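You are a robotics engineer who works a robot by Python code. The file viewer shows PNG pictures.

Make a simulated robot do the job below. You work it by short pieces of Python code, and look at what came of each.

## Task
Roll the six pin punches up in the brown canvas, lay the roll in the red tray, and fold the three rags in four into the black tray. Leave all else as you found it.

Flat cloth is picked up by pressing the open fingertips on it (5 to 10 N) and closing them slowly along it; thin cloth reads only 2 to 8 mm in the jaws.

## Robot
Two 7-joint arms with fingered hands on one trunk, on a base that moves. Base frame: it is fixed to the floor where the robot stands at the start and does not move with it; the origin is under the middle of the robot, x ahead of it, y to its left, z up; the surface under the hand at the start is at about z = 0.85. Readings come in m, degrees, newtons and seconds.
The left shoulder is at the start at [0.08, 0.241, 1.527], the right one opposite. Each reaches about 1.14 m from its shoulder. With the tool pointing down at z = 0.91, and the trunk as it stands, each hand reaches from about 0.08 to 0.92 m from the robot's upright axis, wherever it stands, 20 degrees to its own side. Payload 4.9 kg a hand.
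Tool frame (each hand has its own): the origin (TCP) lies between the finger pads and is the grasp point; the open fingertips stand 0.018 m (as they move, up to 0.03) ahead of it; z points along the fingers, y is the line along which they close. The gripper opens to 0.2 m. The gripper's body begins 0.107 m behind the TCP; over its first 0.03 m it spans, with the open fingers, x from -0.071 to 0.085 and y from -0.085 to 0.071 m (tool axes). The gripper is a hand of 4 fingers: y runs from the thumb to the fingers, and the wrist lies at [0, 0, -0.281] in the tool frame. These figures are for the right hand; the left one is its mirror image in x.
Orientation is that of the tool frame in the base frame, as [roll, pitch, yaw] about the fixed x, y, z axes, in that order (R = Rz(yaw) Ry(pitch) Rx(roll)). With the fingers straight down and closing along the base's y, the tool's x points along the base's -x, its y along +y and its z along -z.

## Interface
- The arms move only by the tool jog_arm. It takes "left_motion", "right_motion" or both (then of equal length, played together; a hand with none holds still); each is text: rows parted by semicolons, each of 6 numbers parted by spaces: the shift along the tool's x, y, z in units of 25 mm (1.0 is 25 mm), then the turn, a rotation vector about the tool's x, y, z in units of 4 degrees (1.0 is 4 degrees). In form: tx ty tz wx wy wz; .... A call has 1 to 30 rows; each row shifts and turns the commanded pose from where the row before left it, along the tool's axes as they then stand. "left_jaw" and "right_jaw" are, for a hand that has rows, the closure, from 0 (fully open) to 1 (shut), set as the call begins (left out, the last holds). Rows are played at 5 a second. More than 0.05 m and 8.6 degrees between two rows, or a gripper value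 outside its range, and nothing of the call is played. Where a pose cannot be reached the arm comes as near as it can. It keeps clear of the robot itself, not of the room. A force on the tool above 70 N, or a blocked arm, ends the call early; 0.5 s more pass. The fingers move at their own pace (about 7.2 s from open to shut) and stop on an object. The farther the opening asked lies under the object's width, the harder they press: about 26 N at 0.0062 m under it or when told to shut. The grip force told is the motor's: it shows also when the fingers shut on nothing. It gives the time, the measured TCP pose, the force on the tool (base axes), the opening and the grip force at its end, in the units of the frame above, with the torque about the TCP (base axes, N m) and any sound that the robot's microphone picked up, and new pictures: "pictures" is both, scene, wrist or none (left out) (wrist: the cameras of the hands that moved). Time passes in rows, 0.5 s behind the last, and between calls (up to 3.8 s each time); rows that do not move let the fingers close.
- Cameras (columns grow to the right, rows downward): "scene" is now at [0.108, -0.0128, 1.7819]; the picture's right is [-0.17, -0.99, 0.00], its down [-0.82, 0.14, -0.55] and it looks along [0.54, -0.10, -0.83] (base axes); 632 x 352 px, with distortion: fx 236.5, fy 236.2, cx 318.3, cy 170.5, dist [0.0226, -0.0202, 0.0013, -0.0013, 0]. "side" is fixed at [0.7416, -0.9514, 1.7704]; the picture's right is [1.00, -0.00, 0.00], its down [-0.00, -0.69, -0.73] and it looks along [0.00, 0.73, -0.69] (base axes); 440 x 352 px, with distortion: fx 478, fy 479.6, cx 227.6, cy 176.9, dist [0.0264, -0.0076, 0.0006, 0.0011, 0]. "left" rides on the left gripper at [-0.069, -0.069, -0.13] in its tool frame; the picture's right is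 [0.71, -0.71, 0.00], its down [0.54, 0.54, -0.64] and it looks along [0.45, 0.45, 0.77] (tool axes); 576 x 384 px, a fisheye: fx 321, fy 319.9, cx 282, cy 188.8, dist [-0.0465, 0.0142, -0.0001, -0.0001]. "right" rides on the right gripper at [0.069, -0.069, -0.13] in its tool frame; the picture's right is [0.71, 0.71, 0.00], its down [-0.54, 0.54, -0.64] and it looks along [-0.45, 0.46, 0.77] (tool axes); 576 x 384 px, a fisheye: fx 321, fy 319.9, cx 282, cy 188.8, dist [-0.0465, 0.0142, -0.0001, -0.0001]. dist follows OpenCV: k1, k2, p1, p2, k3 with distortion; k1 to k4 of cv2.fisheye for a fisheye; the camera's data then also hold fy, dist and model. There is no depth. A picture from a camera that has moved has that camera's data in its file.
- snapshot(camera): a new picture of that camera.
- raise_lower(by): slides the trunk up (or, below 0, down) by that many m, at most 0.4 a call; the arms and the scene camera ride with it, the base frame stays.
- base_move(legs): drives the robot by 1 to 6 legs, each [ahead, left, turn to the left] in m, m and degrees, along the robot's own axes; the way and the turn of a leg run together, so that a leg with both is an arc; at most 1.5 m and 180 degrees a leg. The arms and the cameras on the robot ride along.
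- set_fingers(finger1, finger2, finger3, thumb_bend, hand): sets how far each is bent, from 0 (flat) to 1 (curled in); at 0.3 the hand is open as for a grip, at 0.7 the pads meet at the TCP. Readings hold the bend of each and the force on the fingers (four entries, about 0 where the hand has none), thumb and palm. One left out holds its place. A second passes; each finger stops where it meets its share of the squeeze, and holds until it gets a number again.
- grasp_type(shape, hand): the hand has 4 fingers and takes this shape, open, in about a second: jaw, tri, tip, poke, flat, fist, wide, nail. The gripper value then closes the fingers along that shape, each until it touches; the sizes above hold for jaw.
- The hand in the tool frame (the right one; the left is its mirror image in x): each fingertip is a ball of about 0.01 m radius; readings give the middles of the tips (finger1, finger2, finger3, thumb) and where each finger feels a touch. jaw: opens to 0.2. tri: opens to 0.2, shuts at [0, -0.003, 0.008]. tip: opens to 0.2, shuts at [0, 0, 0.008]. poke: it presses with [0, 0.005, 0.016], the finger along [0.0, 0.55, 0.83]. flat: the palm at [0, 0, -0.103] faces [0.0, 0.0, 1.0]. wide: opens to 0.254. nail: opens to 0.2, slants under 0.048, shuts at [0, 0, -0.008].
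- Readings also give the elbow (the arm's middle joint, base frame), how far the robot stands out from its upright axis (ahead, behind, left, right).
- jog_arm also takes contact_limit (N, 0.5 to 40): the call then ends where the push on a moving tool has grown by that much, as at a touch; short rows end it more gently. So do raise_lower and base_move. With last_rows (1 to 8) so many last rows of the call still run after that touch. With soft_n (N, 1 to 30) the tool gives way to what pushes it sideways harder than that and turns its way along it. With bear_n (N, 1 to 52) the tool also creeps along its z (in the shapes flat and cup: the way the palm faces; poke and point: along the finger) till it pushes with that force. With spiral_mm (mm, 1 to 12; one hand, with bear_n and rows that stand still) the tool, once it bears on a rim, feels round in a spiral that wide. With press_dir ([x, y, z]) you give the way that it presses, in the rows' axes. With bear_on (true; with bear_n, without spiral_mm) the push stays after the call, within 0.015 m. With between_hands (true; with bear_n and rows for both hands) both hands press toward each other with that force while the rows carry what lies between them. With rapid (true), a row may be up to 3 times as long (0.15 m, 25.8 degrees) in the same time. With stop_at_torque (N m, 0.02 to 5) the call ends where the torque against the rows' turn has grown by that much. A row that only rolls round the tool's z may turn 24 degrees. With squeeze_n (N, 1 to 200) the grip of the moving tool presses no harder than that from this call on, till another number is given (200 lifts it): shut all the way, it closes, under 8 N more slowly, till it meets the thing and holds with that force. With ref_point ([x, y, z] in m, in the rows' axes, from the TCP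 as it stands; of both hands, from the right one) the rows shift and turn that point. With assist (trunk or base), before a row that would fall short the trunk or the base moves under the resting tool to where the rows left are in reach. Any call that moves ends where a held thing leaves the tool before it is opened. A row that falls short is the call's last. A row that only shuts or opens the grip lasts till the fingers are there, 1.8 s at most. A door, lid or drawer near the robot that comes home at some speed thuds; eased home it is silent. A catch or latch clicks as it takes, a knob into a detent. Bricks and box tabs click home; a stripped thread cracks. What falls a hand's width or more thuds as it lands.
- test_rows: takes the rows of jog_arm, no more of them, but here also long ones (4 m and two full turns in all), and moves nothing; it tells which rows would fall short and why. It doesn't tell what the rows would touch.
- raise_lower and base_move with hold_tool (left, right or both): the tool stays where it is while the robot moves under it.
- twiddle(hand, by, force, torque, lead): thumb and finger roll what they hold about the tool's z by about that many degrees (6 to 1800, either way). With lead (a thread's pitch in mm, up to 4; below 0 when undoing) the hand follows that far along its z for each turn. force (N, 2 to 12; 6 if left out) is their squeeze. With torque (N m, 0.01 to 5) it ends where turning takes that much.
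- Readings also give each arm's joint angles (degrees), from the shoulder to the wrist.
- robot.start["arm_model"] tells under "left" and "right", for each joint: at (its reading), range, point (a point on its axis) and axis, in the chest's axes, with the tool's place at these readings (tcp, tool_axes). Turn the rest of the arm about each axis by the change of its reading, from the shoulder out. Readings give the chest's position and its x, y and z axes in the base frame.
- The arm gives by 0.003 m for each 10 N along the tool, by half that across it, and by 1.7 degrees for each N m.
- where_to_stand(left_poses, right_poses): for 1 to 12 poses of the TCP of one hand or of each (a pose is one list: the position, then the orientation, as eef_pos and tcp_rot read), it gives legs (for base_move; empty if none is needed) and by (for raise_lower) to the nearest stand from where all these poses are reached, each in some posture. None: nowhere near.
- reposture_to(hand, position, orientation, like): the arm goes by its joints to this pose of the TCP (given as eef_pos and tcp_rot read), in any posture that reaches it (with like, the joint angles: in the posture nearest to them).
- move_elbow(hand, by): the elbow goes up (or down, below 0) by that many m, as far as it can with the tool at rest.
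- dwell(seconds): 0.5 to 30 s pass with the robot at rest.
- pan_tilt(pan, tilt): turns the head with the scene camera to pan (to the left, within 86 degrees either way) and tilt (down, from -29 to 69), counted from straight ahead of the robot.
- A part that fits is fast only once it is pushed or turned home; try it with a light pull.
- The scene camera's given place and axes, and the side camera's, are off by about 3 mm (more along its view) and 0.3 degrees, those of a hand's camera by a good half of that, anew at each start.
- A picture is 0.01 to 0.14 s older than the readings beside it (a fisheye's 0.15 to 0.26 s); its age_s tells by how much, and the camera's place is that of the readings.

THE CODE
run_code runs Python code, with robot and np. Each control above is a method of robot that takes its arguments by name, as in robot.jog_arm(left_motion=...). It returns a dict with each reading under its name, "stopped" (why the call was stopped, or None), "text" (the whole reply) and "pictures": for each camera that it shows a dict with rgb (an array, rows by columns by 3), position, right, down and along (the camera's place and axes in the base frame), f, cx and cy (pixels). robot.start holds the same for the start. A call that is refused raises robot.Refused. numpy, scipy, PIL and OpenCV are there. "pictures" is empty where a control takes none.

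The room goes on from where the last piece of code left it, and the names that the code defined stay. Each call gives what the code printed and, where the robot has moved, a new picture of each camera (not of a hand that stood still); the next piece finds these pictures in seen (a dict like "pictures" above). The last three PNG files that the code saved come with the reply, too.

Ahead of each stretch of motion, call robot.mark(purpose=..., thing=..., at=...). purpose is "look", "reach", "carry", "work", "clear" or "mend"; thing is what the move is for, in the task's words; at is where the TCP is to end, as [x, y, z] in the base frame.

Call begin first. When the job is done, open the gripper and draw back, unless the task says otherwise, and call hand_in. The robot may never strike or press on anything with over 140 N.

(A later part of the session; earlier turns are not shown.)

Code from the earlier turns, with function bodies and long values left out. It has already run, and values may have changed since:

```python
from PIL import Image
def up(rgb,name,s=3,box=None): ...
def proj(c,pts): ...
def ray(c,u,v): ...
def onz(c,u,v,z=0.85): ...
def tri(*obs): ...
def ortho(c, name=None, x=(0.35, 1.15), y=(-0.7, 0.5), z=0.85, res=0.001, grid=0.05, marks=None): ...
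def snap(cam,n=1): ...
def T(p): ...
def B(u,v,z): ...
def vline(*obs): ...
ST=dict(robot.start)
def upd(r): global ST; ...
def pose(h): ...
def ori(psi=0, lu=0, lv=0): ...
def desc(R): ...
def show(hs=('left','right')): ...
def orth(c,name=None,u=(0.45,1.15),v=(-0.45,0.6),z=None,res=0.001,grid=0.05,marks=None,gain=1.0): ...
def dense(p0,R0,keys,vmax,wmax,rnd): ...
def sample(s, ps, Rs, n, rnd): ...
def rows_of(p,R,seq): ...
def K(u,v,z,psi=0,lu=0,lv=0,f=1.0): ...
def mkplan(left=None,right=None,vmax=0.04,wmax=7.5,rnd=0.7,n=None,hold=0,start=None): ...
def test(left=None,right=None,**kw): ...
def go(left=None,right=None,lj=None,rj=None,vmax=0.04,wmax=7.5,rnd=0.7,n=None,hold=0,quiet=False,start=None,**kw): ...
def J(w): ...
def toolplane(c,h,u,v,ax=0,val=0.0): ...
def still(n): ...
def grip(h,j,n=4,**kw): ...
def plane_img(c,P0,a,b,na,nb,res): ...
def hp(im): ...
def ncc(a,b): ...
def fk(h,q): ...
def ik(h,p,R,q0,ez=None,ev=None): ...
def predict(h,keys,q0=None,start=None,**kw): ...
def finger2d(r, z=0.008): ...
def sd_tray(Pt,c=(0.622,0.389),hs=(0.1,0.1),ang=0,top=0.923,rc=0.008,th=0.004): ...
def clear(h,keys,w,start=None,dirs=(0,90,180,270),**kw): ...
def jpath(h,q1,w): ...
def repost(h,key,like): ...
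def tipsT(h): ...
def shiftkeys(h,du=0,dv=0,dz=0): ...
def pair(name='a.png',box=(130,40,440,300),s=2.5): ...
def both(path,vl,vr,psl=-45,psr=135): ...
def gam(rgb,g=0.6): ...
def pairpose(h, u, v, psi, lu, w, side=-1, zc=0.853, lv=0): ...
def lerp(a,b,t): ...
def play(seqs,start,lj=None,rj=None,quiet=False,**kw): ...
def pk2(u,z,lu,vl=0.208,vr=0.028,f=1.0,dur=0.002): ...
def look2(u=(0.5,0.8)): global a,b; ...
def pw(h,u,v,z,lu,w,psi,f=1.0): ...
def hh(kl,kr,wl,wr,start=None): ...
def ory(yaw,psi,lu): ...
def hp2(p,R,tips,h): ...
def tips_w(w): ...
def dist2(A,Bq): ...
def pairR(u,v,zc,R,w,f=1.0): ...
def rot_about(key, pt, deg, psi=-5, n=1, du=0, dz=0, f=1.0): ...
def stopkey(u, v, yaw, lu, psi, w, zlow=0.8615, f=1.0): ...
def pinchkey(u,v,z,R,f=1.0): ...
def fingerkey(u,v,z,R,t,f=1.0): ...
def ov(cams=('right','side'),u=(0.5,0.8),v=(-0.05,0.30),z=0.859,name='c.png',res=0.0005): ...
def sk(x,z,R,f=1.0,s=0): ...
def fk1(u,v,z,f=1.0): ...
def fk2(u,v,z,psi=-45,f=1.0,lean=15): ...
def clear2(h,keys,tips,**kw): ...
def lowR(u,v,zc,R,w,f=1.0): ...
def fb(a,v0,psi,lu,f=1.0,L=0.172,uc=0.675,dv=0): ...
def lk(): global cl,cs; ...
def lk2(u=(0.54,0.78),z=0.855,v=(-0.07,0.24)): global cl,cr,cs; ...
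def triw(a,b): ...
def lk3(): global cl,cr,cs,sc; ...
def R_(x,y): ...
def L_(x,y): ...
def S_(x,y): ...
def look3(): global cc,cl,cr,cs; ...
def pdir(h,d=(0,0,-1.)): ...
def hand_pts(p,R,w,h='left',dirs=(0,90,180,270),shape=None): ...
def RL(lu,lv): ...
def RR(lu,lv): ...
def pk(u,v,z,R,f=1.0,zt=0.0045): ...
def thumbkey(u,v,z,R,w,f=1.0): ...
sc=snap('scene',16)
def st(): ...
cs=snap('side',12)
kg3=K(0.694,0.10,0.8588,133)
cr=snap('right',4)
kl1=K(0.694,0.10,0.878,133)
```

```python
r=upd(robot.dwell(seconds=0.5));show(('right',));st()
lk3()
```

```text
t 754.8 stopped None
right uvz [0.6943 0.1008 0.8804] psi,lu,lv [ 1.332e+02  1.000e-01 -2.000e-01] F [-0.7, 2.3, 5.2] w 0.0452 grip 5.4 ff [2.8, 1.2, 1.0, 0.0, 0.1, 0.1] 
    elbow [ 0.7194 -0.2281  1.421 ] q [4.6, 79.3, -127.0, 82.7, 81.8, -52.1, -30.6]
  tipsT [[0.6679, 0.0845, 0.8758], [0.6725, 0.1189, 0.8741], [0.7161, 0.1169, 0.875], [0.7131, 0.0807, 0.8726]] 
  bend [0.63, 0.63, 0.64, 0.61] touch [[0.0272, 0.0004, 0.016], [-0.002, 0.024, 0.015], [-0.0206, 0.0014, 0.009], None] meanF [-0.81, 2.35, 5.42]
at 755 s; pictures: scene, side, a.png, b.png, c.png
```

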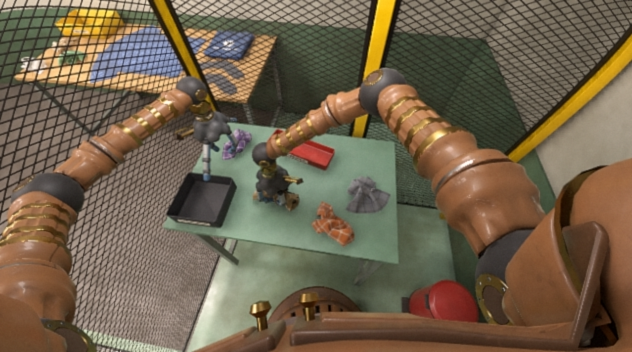

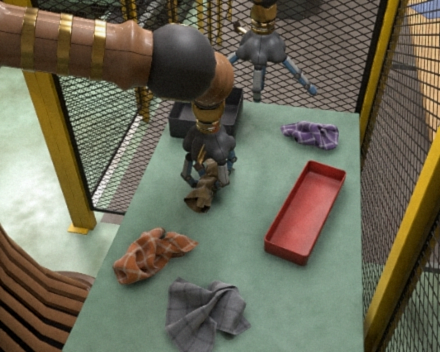

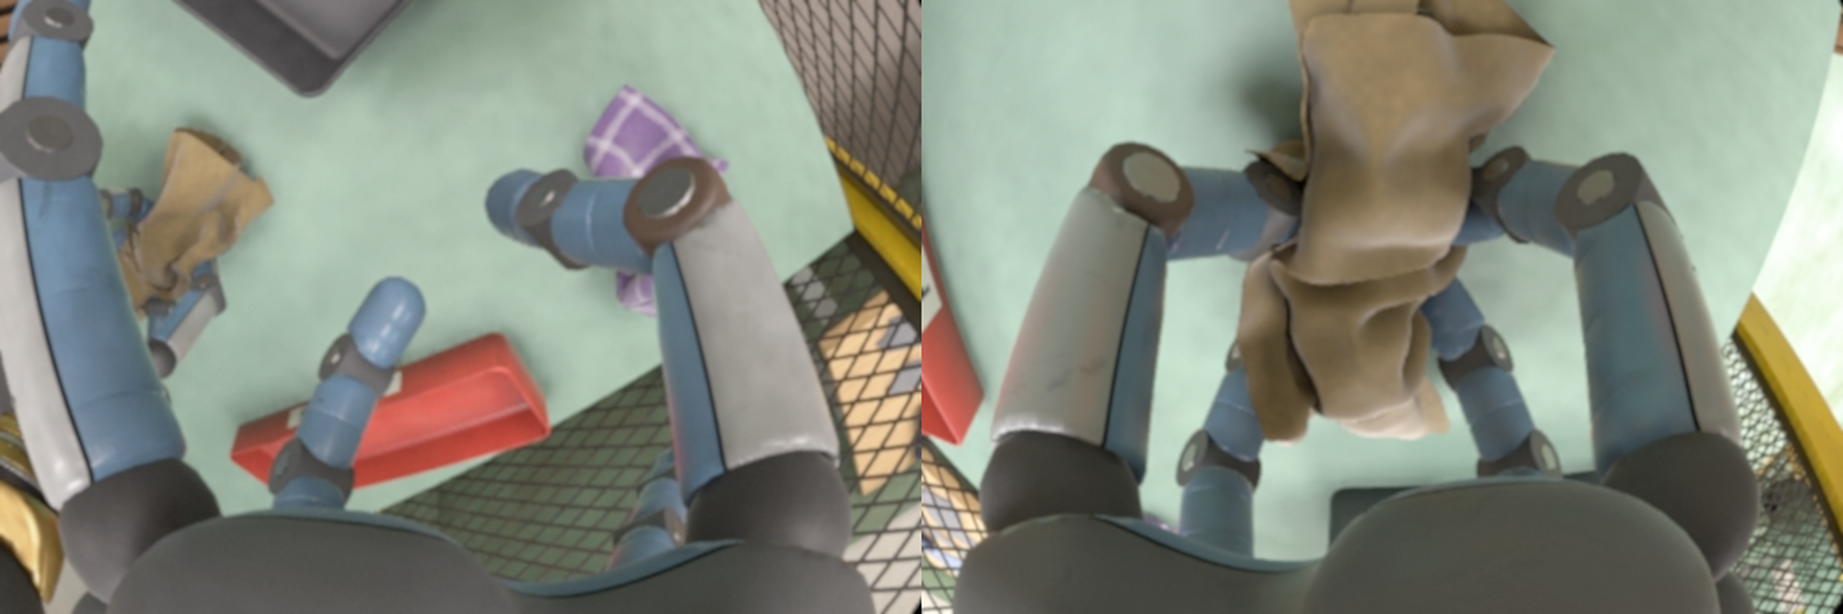

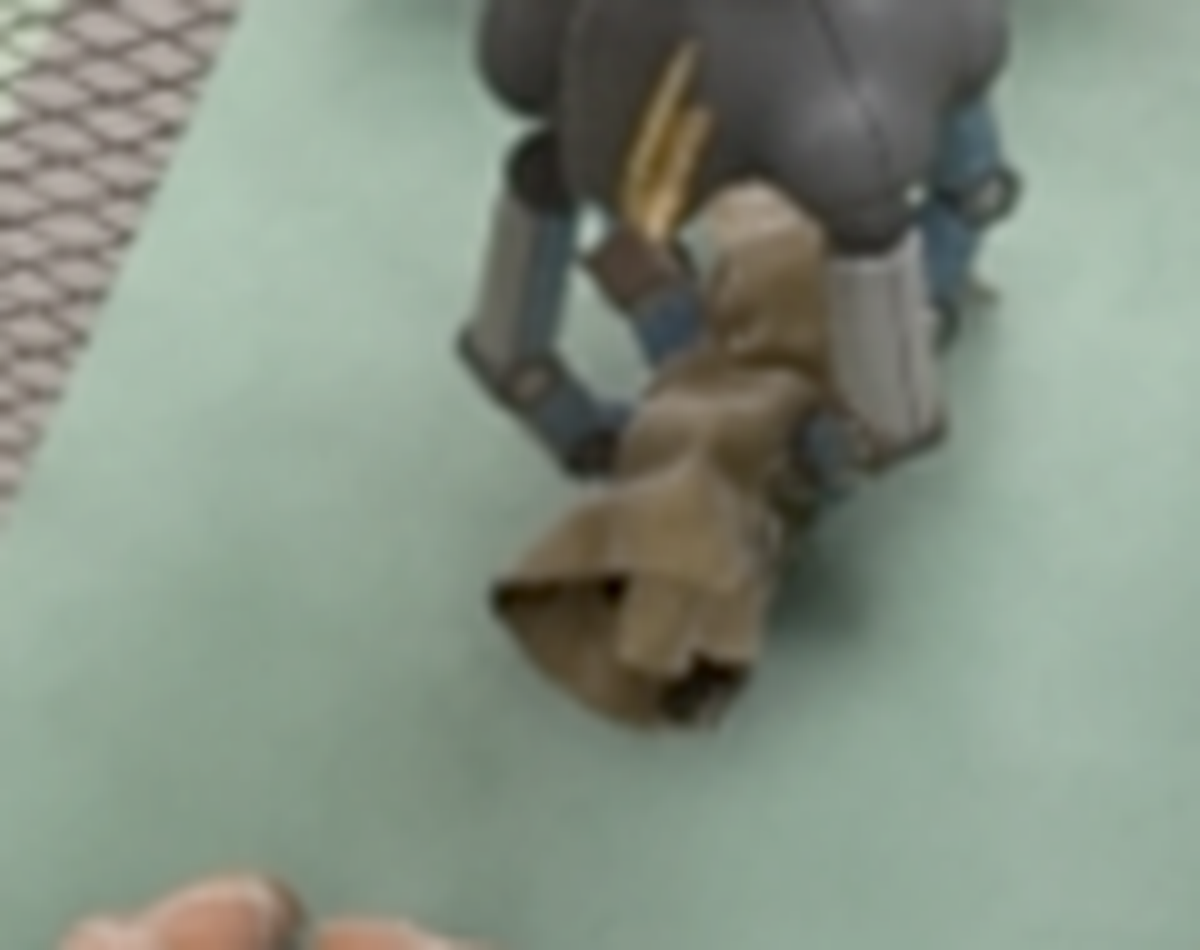

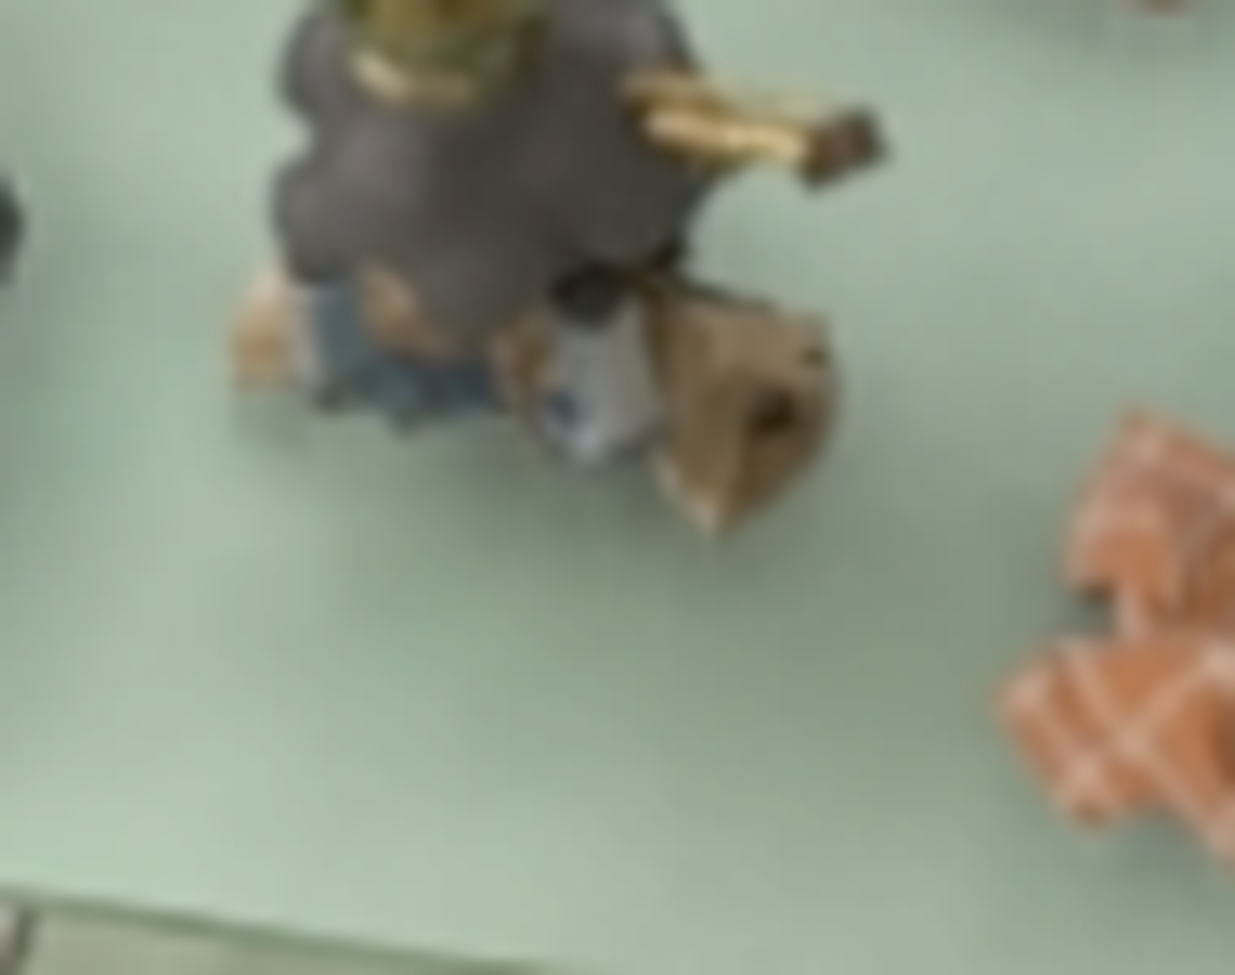

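```python
p,R=pose('right')
for t,c in zip(ST['right_fingertips'],ST['right_touch']):
    print(T(p+R.apply(t)),None if c is None else T(p+R.apply(c)))
ims=[orth(c,None,u=(0.42,0.80),v=(-0.12,0.34),z=0.851,res=0.0008,gain=1.2,grid=0.02,marks=tipsT('right')) for c in (sc,cs,cr)]
Image.fromarray(np.hstack(ims)).save('a.png')
up(gam(cs['rgb'],0.7),'b.png',4,(20,120,260,352))
up(gam(sc['rgb'],0.7),'c.png',5,(140,130,440,352))
```

```text
[0.6679 0.0845 0.8758] [0.6742 0.0825 0.8644]
[0.6725 0.1189 0.8741] [0.6793 0.1197 0.8655]
[0.7161 0.1169 0.875 ] [0.7083 0.1159 0.8714]
[0.7131 0.0807 0.8726] None
at 755 s; pictures: a.png, b.png, c.png
```

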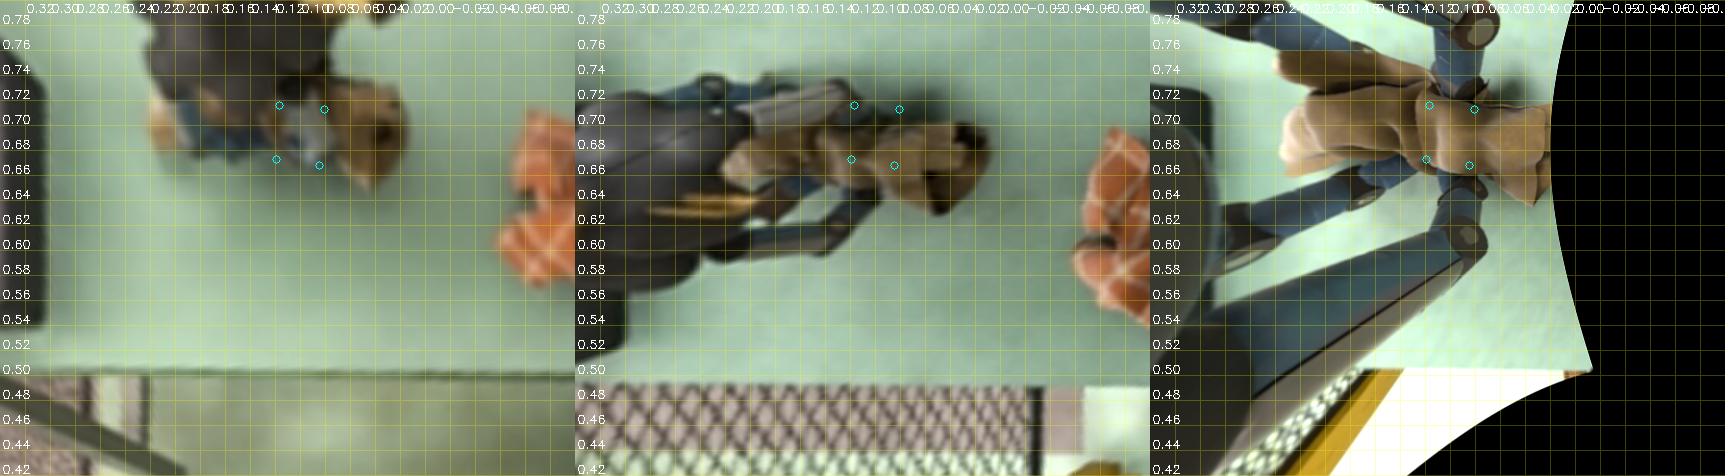

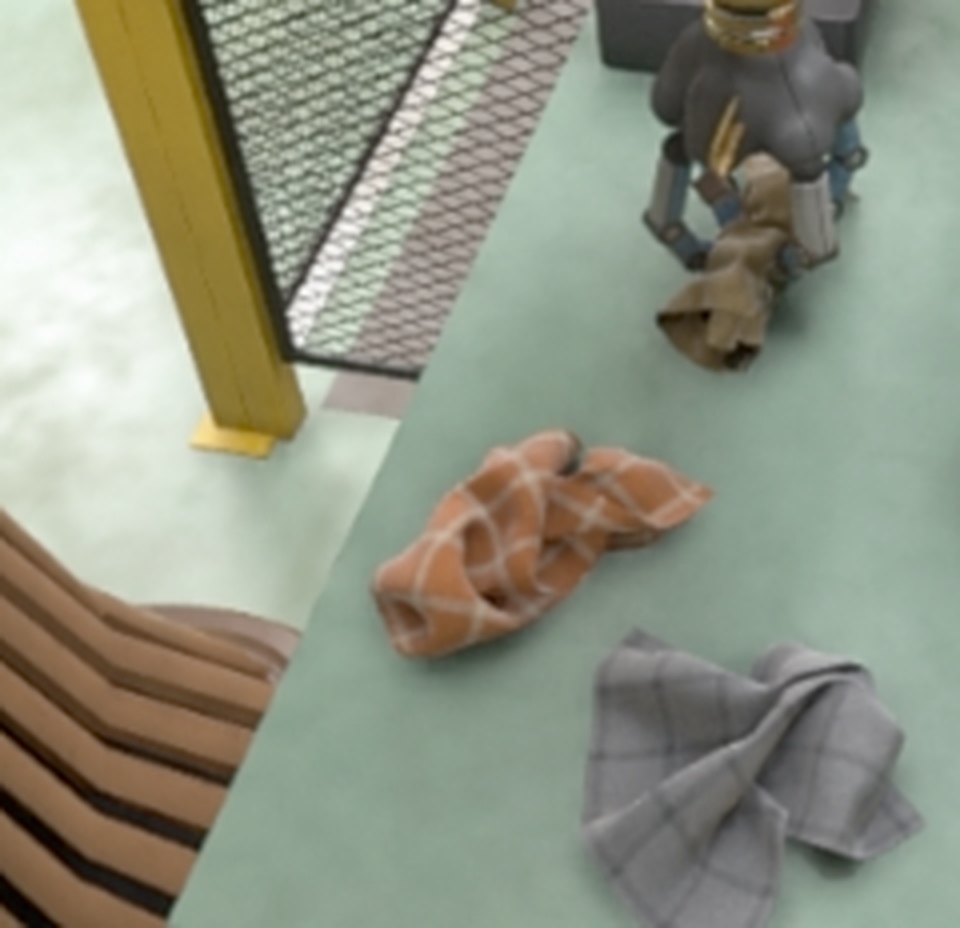

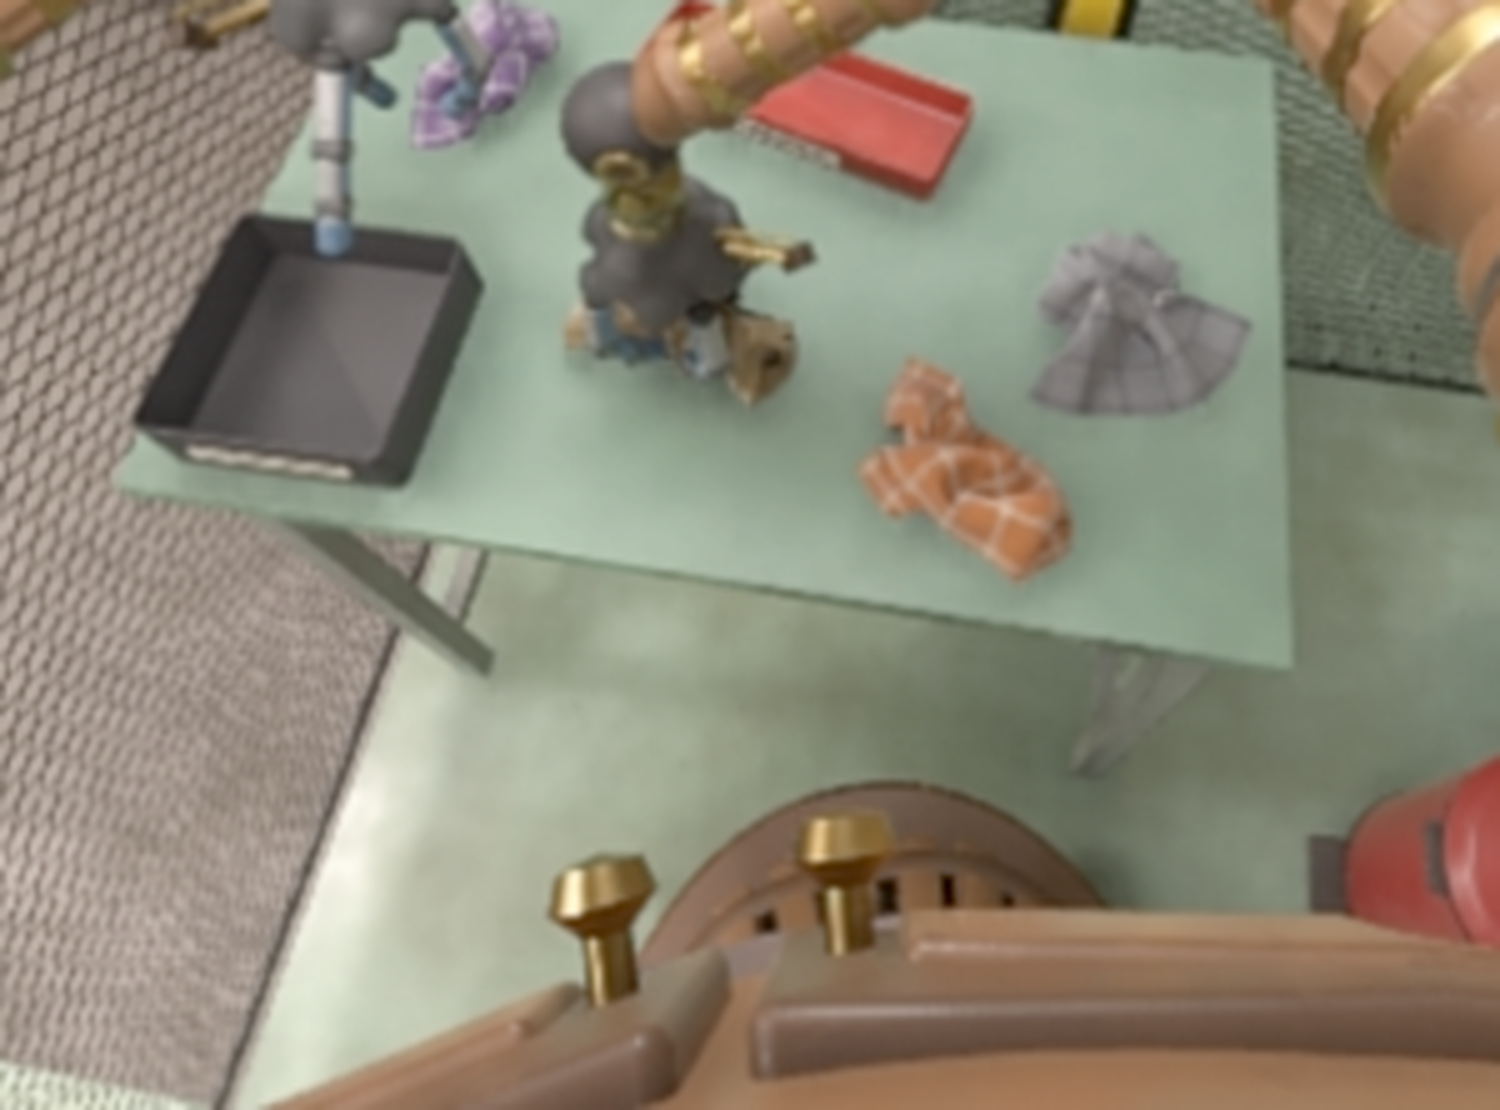

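```python
UE=0.498;VG=0.097;PS=134.5
def edgekey(w,lam,un=None,zf=0.861,f=1.0):
    d=0.7071*(w+0.02);un=UE-0.0105 if un is None else un;l=np.radians(lam)
    return pinchkey(un+d/2*np.cos(l),VG,zf-d/2*np.sin(l),ori(PS,-lam,0),f)
for w in (0.075,0.05,0.03,0.015):
    F=finger2d(w/2+0.01);dl=F[2]-F[3];ml=F[1]-F[2]
    print(w,np.round(F,3).tolist(),'distal slant',np.degrees(np.arctan2(dl[0],-dl[1])),'proj',np.degrees(np.arctan2(dl[0]*.707,-dl[1])),'mid proj',np.degrees(np.arctan2(ml[0]*.707,-ml[1])))
keys=[K(0.69,VG,0.867,PS),edgekey(0.075,0),edgekey(0.07,25),edgekey(0.015,32),pinchkey(0.52,VG,0.89,ori(PS,-20)),K(0.75,0.08,0.94,127),K(0.958,0.046,0.94,119),K(0.958,0.046,0.885,119)]
test(right=keys);predict('right',keys[:4]);predict('right',keys)
clear('right',keys[:4],0.075);hh(None,keys,0.035,0.06)
```

```text
0.075 [[0.055, -0.107], [0.077, -0.049], [0.07, -0.008], [0.048, 0.008]] distal slant 54.752913294941834 proj 45.01402805496793 mid proj 6.697618378010304
0.05 [[0.055, -0.107], [0.071, -0.047], [0.058, -0.008], [0.035, 0.008]] distal slant 55.48247234015043 proj 45.791503795480814 mid proj 13.41168150558416
0.03 [[0.055, -0.107], [0.066, -0.046], [0.047, -0.009], [0.025, 0.008]] distal slant 52.36093468543219 proj 42.51349289426408 mid proj 19.9695706121016
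0.015 [[0.055, -0.107], [0.062, -0.045], [0.035, -0.014], [0.018, 0.008]] distal slant 39.829488923729556 proj 30.526446853678568 mid proj 30.526446853678568
25 rows: every row is in reach
right fingertips at the last pose, as now bent (base frame): [[0.921, -0.131, 0.879], [0.938, -0.101, 0.878], [0.978, -0.122, 0.879], [0.96, -0.153, 0.877]]
right pred elbow v range -0.2235 -0.0749 end [ 0.6118 -0.0749  1.3666] q [ -20.   72. -133.   98.   47.  -82.   25.] maxerr 0.0
right pred elbow v range -0.2756 -0.0915 end [ 0.6901 -0.2046  1.3595] q [   2.   70. -113.   31.   99.  -61.  -70.] maxerr 0.0
right clearance mm black,red,table,lfence,bfence [121.5 143.2 -25.8 397.5 376. ] at rows [0 0 9 0 0]
hand-hand mm [119. 136. 159. 161. 170. 181. 192. 204. 212. 211. 196. 180. 169. 163.
 140. 116. 106. 107. 105. 114. 133. 157. 176. 185. 189.]
at 755 s; pictures: scene, side
```

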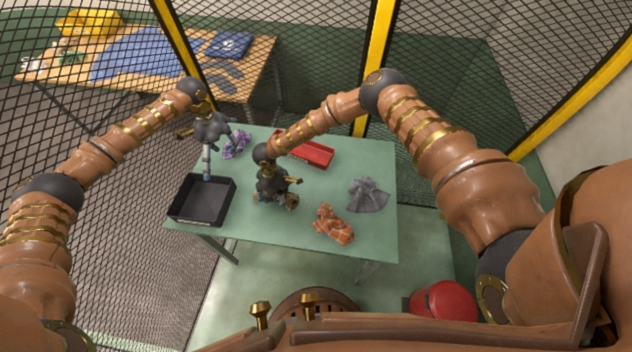

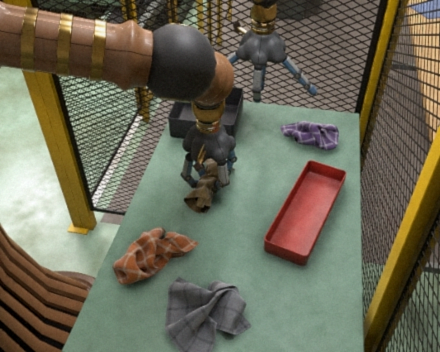

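```python
ke0=K(0.694,0.099,0.8662,134)
robot.mark(purpose='mend',thing='the canvas roll',at=[float(x) for x in ke0[0]])
r=go(right=[ke0],rj=J(0.084),start={'right':kl1[:2]},n=10,hold=2,squeeze_n=200);st()
cr=snap('right',3);up(gam(cr['rgb'],0.7),'a.png',2)
cs=snap('side',8);up(gam(cs['rgb'],0.7),'b.png',10,(135,140,255,235))
```

```text
t 759.0 stopped None
right uvz [0.6942 0.0994 0.8696] psi,lu,lv [ 1.341e+02 -0.000e+00 -1.000e-01] F [-1.8, 0.9, 8.9] w 0.0858 grip 0.1 ff [0.8, 0.0, 1.6, 0.0, 0.0, 0.0] 
    elbow [ 0.7172 -0.2274  1.412 ] q [4.5, 78.1, -127.1, 81.6, 81.1, -51.9, -31.8]
    err right [0.0002 0.0004 0.0034] 0.17 rows 12
    ["right joints allow a turn about the tool's z of: [240.0, -140.0]", 'stops so far: 1']
  tipsT [[0.6565, 0.0641, 0.8611], [0.6582, 0.1371, 0.8619], [0.7312, 0.1353, 0.8626], [0.7304, 0.0622, 0.8616]] 
  bend [0.53, 0.53, 0.53, 0.53] touch [[0.0485, -0.0048, 0.0157], None, [-0.0501, 0.0, 0.0189], None] meanF [-1.68, 0.64, 9.86]
at 759 s; pictures: scene, right, side, a.png, b.png
```

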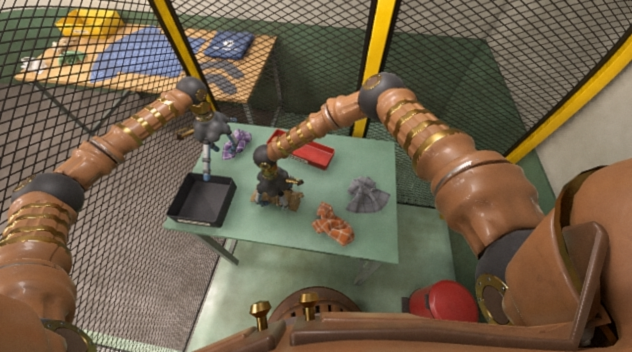

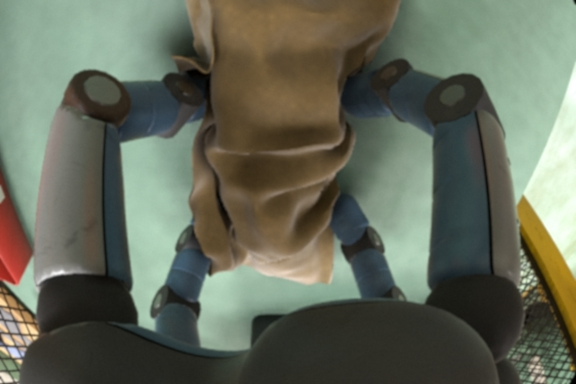

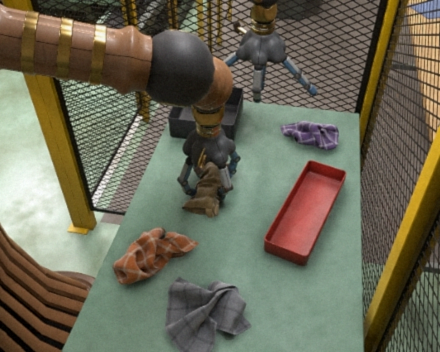

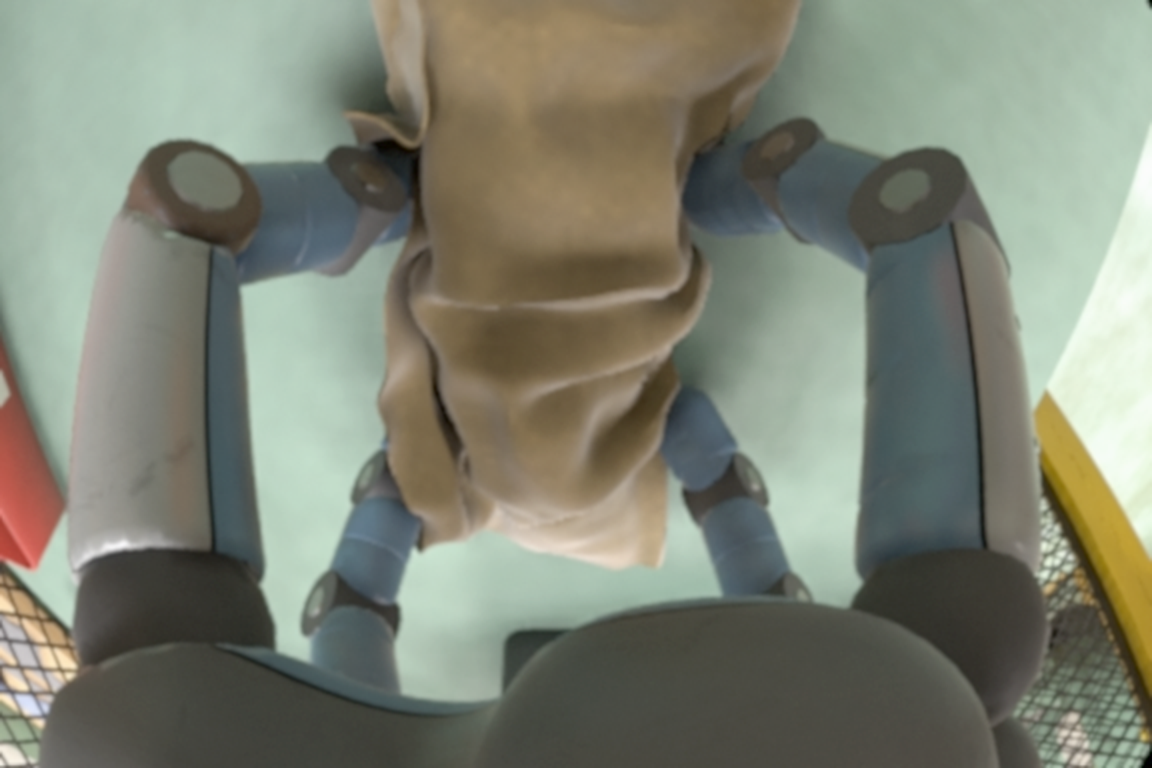

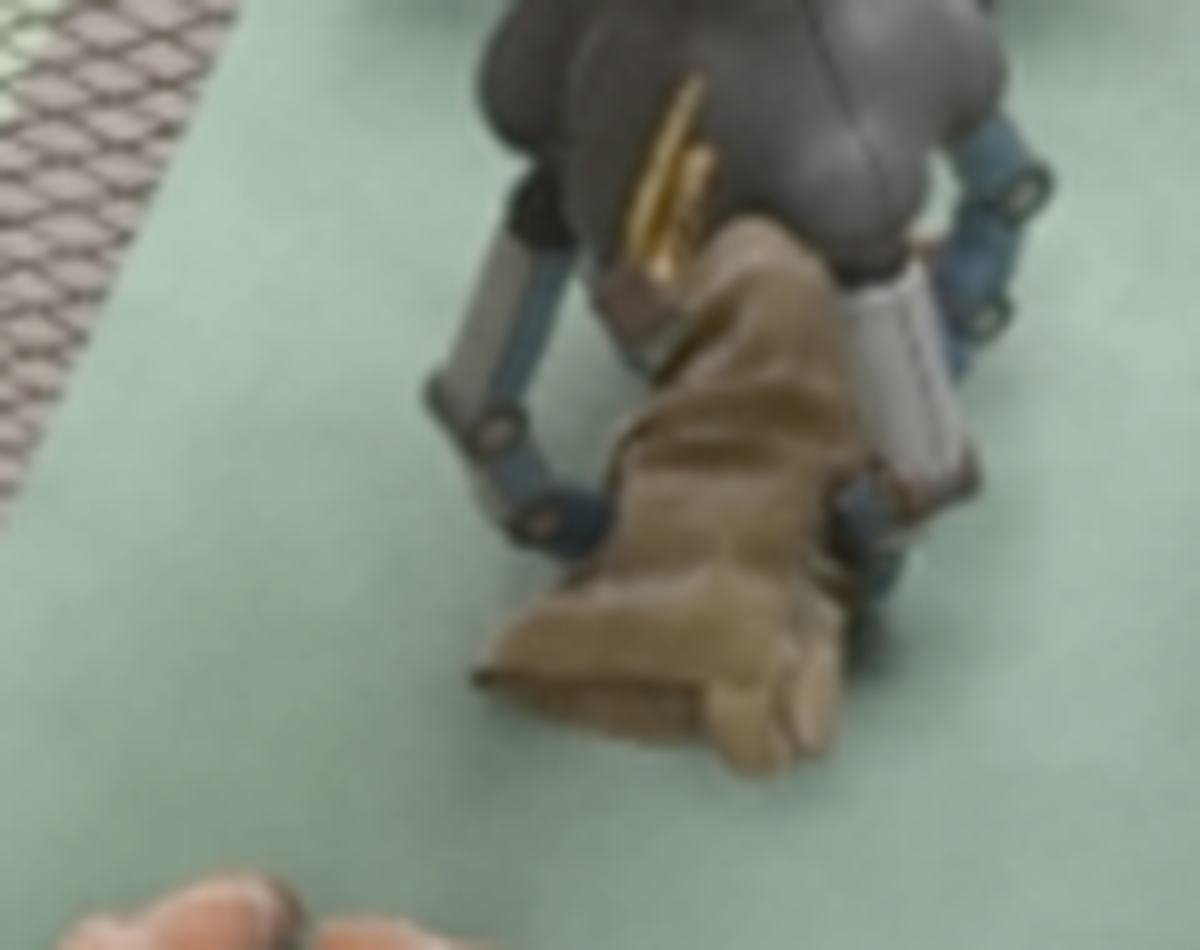

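```python
ke1=K(0.555,0.098,0.8658,PS)
robot.mark(purpose='carry',thing='the canvas roll',at=[float(x) for x in ke1[0]])
r=go(right=[ke1],start={'right':ke0[:2]},vmax=0.01,rnd=1.0,hold=2);st()
cr=snap('right',3);up(gam(cr['rgb'],0.7),'a.png',2)
cs=snap('side',8);up(gam(cs['rgb'],0.7),'b.png',10,(90,130,210,225))
sc=snap('scene',8)
Image.fromarray(np.hstack([orth(c,None,u=(0.44,0.68),v=(-0.06,0.26),z=0.851,res=0.0005,gain=1.3,grid=0.02,marks=tipsT('right')) for c in (sc,cs,cr)])).save('c.png')
```

```text
t 763.2 stopped None
right uvz [0.5573 0.0975 0.8697] psi,lu,lv [ 1.349e+02 -2.000e-01  1.000e-01] F [5.5, 1.5, 8.6] w 0.0838 grip 0.1 ff [2.0, 0.1, 0.4, 0.1, 0.1, 0.1] 
    elbow [ 0.7035 -0.1964  1.406 ] q [0.0, 77.4, -128.7, 95.4, 69.7, -54.2, -10.2]
    err right [ 0.0023 -0.0005  0.0039] 0.46 rows 19
    ["right joints allow a turn about the tool's z of: [230.0, -170.0]", 'stops so far: 1']
  tipsT [[0.5214, 0.0601, 0.8612], [0.5223, 0.1344, 0.8615], [0.5938, 0.1339, 0.8627], [0.5941, 0.0608, 0.862]] 
  bend [0.53, 0.53, 0.53, 0.53] touch [[0.0488, -0.0003, 0.017], None, [-0.0515, 0.0005, 0.0199], None] meanF [5.46, 1.37, 8.79]
at 764 s; pictures: scene, right, side, a.png, b.png, c.png
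```

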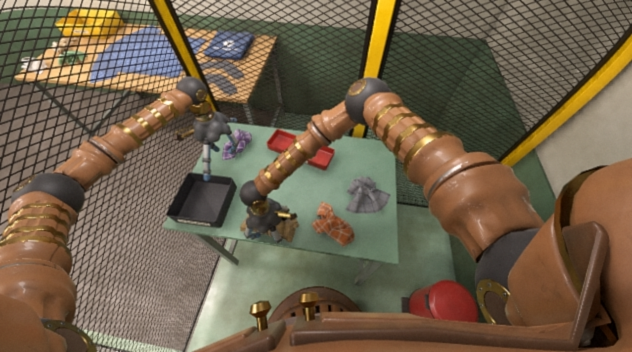

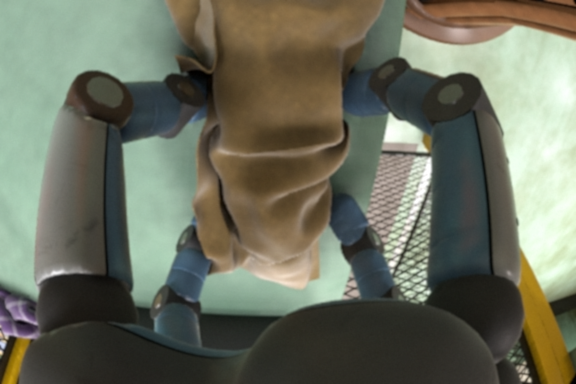

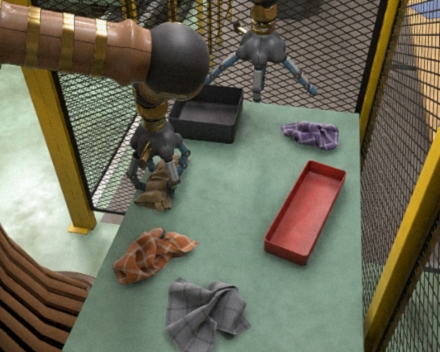

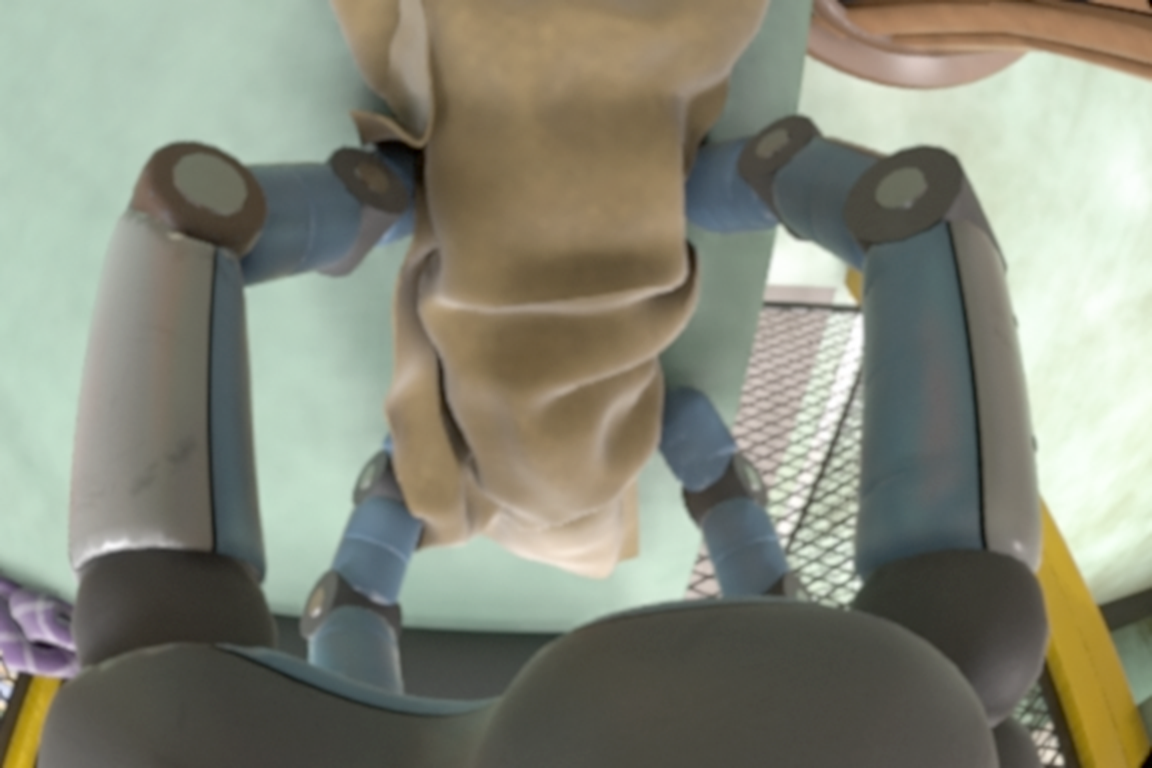

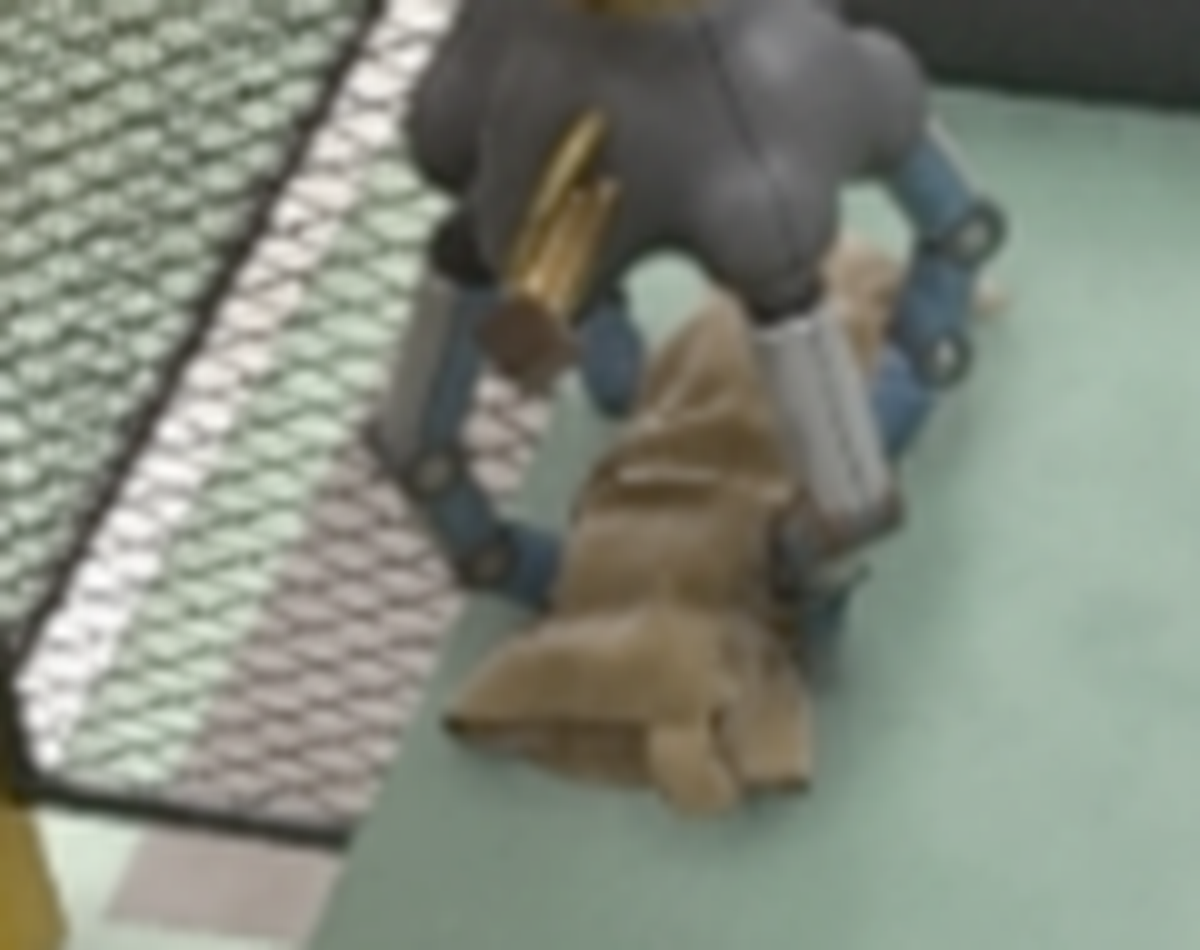

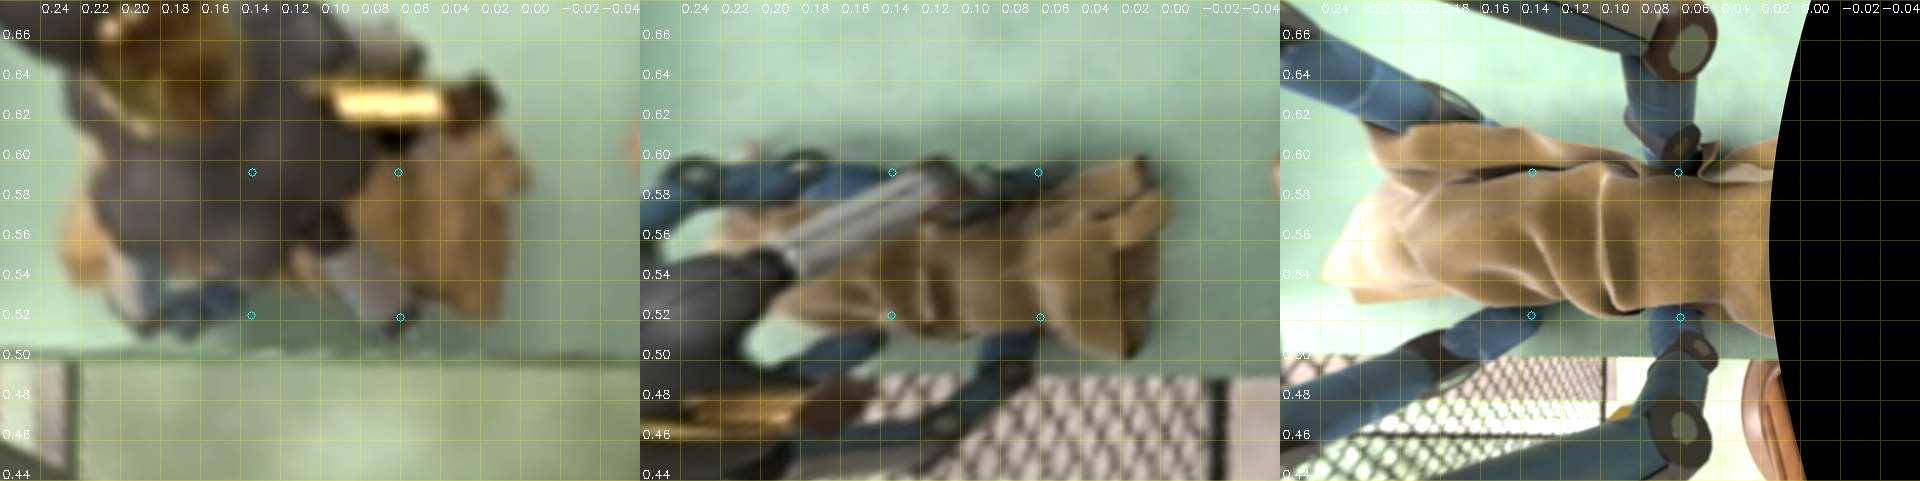

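```python
UE=0.500
ka=edgekey(0.077,0,un=0.4895,zf=0.8585);kb=edgekey(0.077,13,un=0.4885,zf=0.858)
robot.mark(purpose='reach',thing='the canvas roll',at=[float(x) for x in kb[0]])
r=go(right=[ka,kb],rj=J(0.077),start={'right':ke1[:2]},vmax=0.007,wmax=2.5,rnd=0.7,hold=2);st()
def lkE():
    global cr,cs,sc
    cr=snap('right',3);up(gam(cr['rgb'],0.7),'a.png',2)
    cs=snap('side',8);up(gam(cs['rgb'],0.7),'b.png',10,(75,130,195,225))
    sc=snap('scene',10);up(gam(sc['rgb'],0.7),'c.png',11,(210,190,320,275))
    p,R=pose('right');print('touchT',[None if c is None else T(p+R.apply(c)).tolist() for c in ST['right_touch']] if 'right_touch:' in ST['text'] else None, 'torque',ST['right_torque'])
lkE()
```

```text
t 766.9 stopped None
right uvz [0.517  0.0992 0.8681] psi,lu,lv [134.7 -12.5  -1.6] F [-2.3, 1.1, 26.5] w 0.0766 grip 0.3 ff [0.1, 23.3, 1.0, 0.1, 0.8, 0.0] 
    elbow [ 0.6784 -0.1481  1.399 ] q [-7.4, 76.8, -131.2, 101.3, 53.9, -63.3, 10.9]
    err right [-0.0031  0.0022  0.01  ] 1.71 rows 14
    ["right joints allow a turn about the tool's z of: [230.0, -190.0]", 'stops so far: 1']
  tipsT [[0.4846, 0.0688, 0.8528], [0.4919, 0.1297, 0.8589], [0.5539, 0.1292, 0.8685], [0.5536, 0.0636, 0.8665]] 
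  bend [0.55, 0.59, 0.55, 0.54] touch [None, [-0.0061, 0.0387, 0.0138], [-0.0451, 0.0025, 0.0185], [0.0045, -0.044, 0.0117]] meanF [-2.44, 1.23, 26.7]
touchT [None, [0.4975, 0.1315, 0.8506], [0.5505, 0.1332, 0.8575], [0.5467, 0.0651, 0.8617]] torque [1.0, 0.51, 0.28]
at 767 s; pictures: scene, right, side, a.png, b.png, c.png
```

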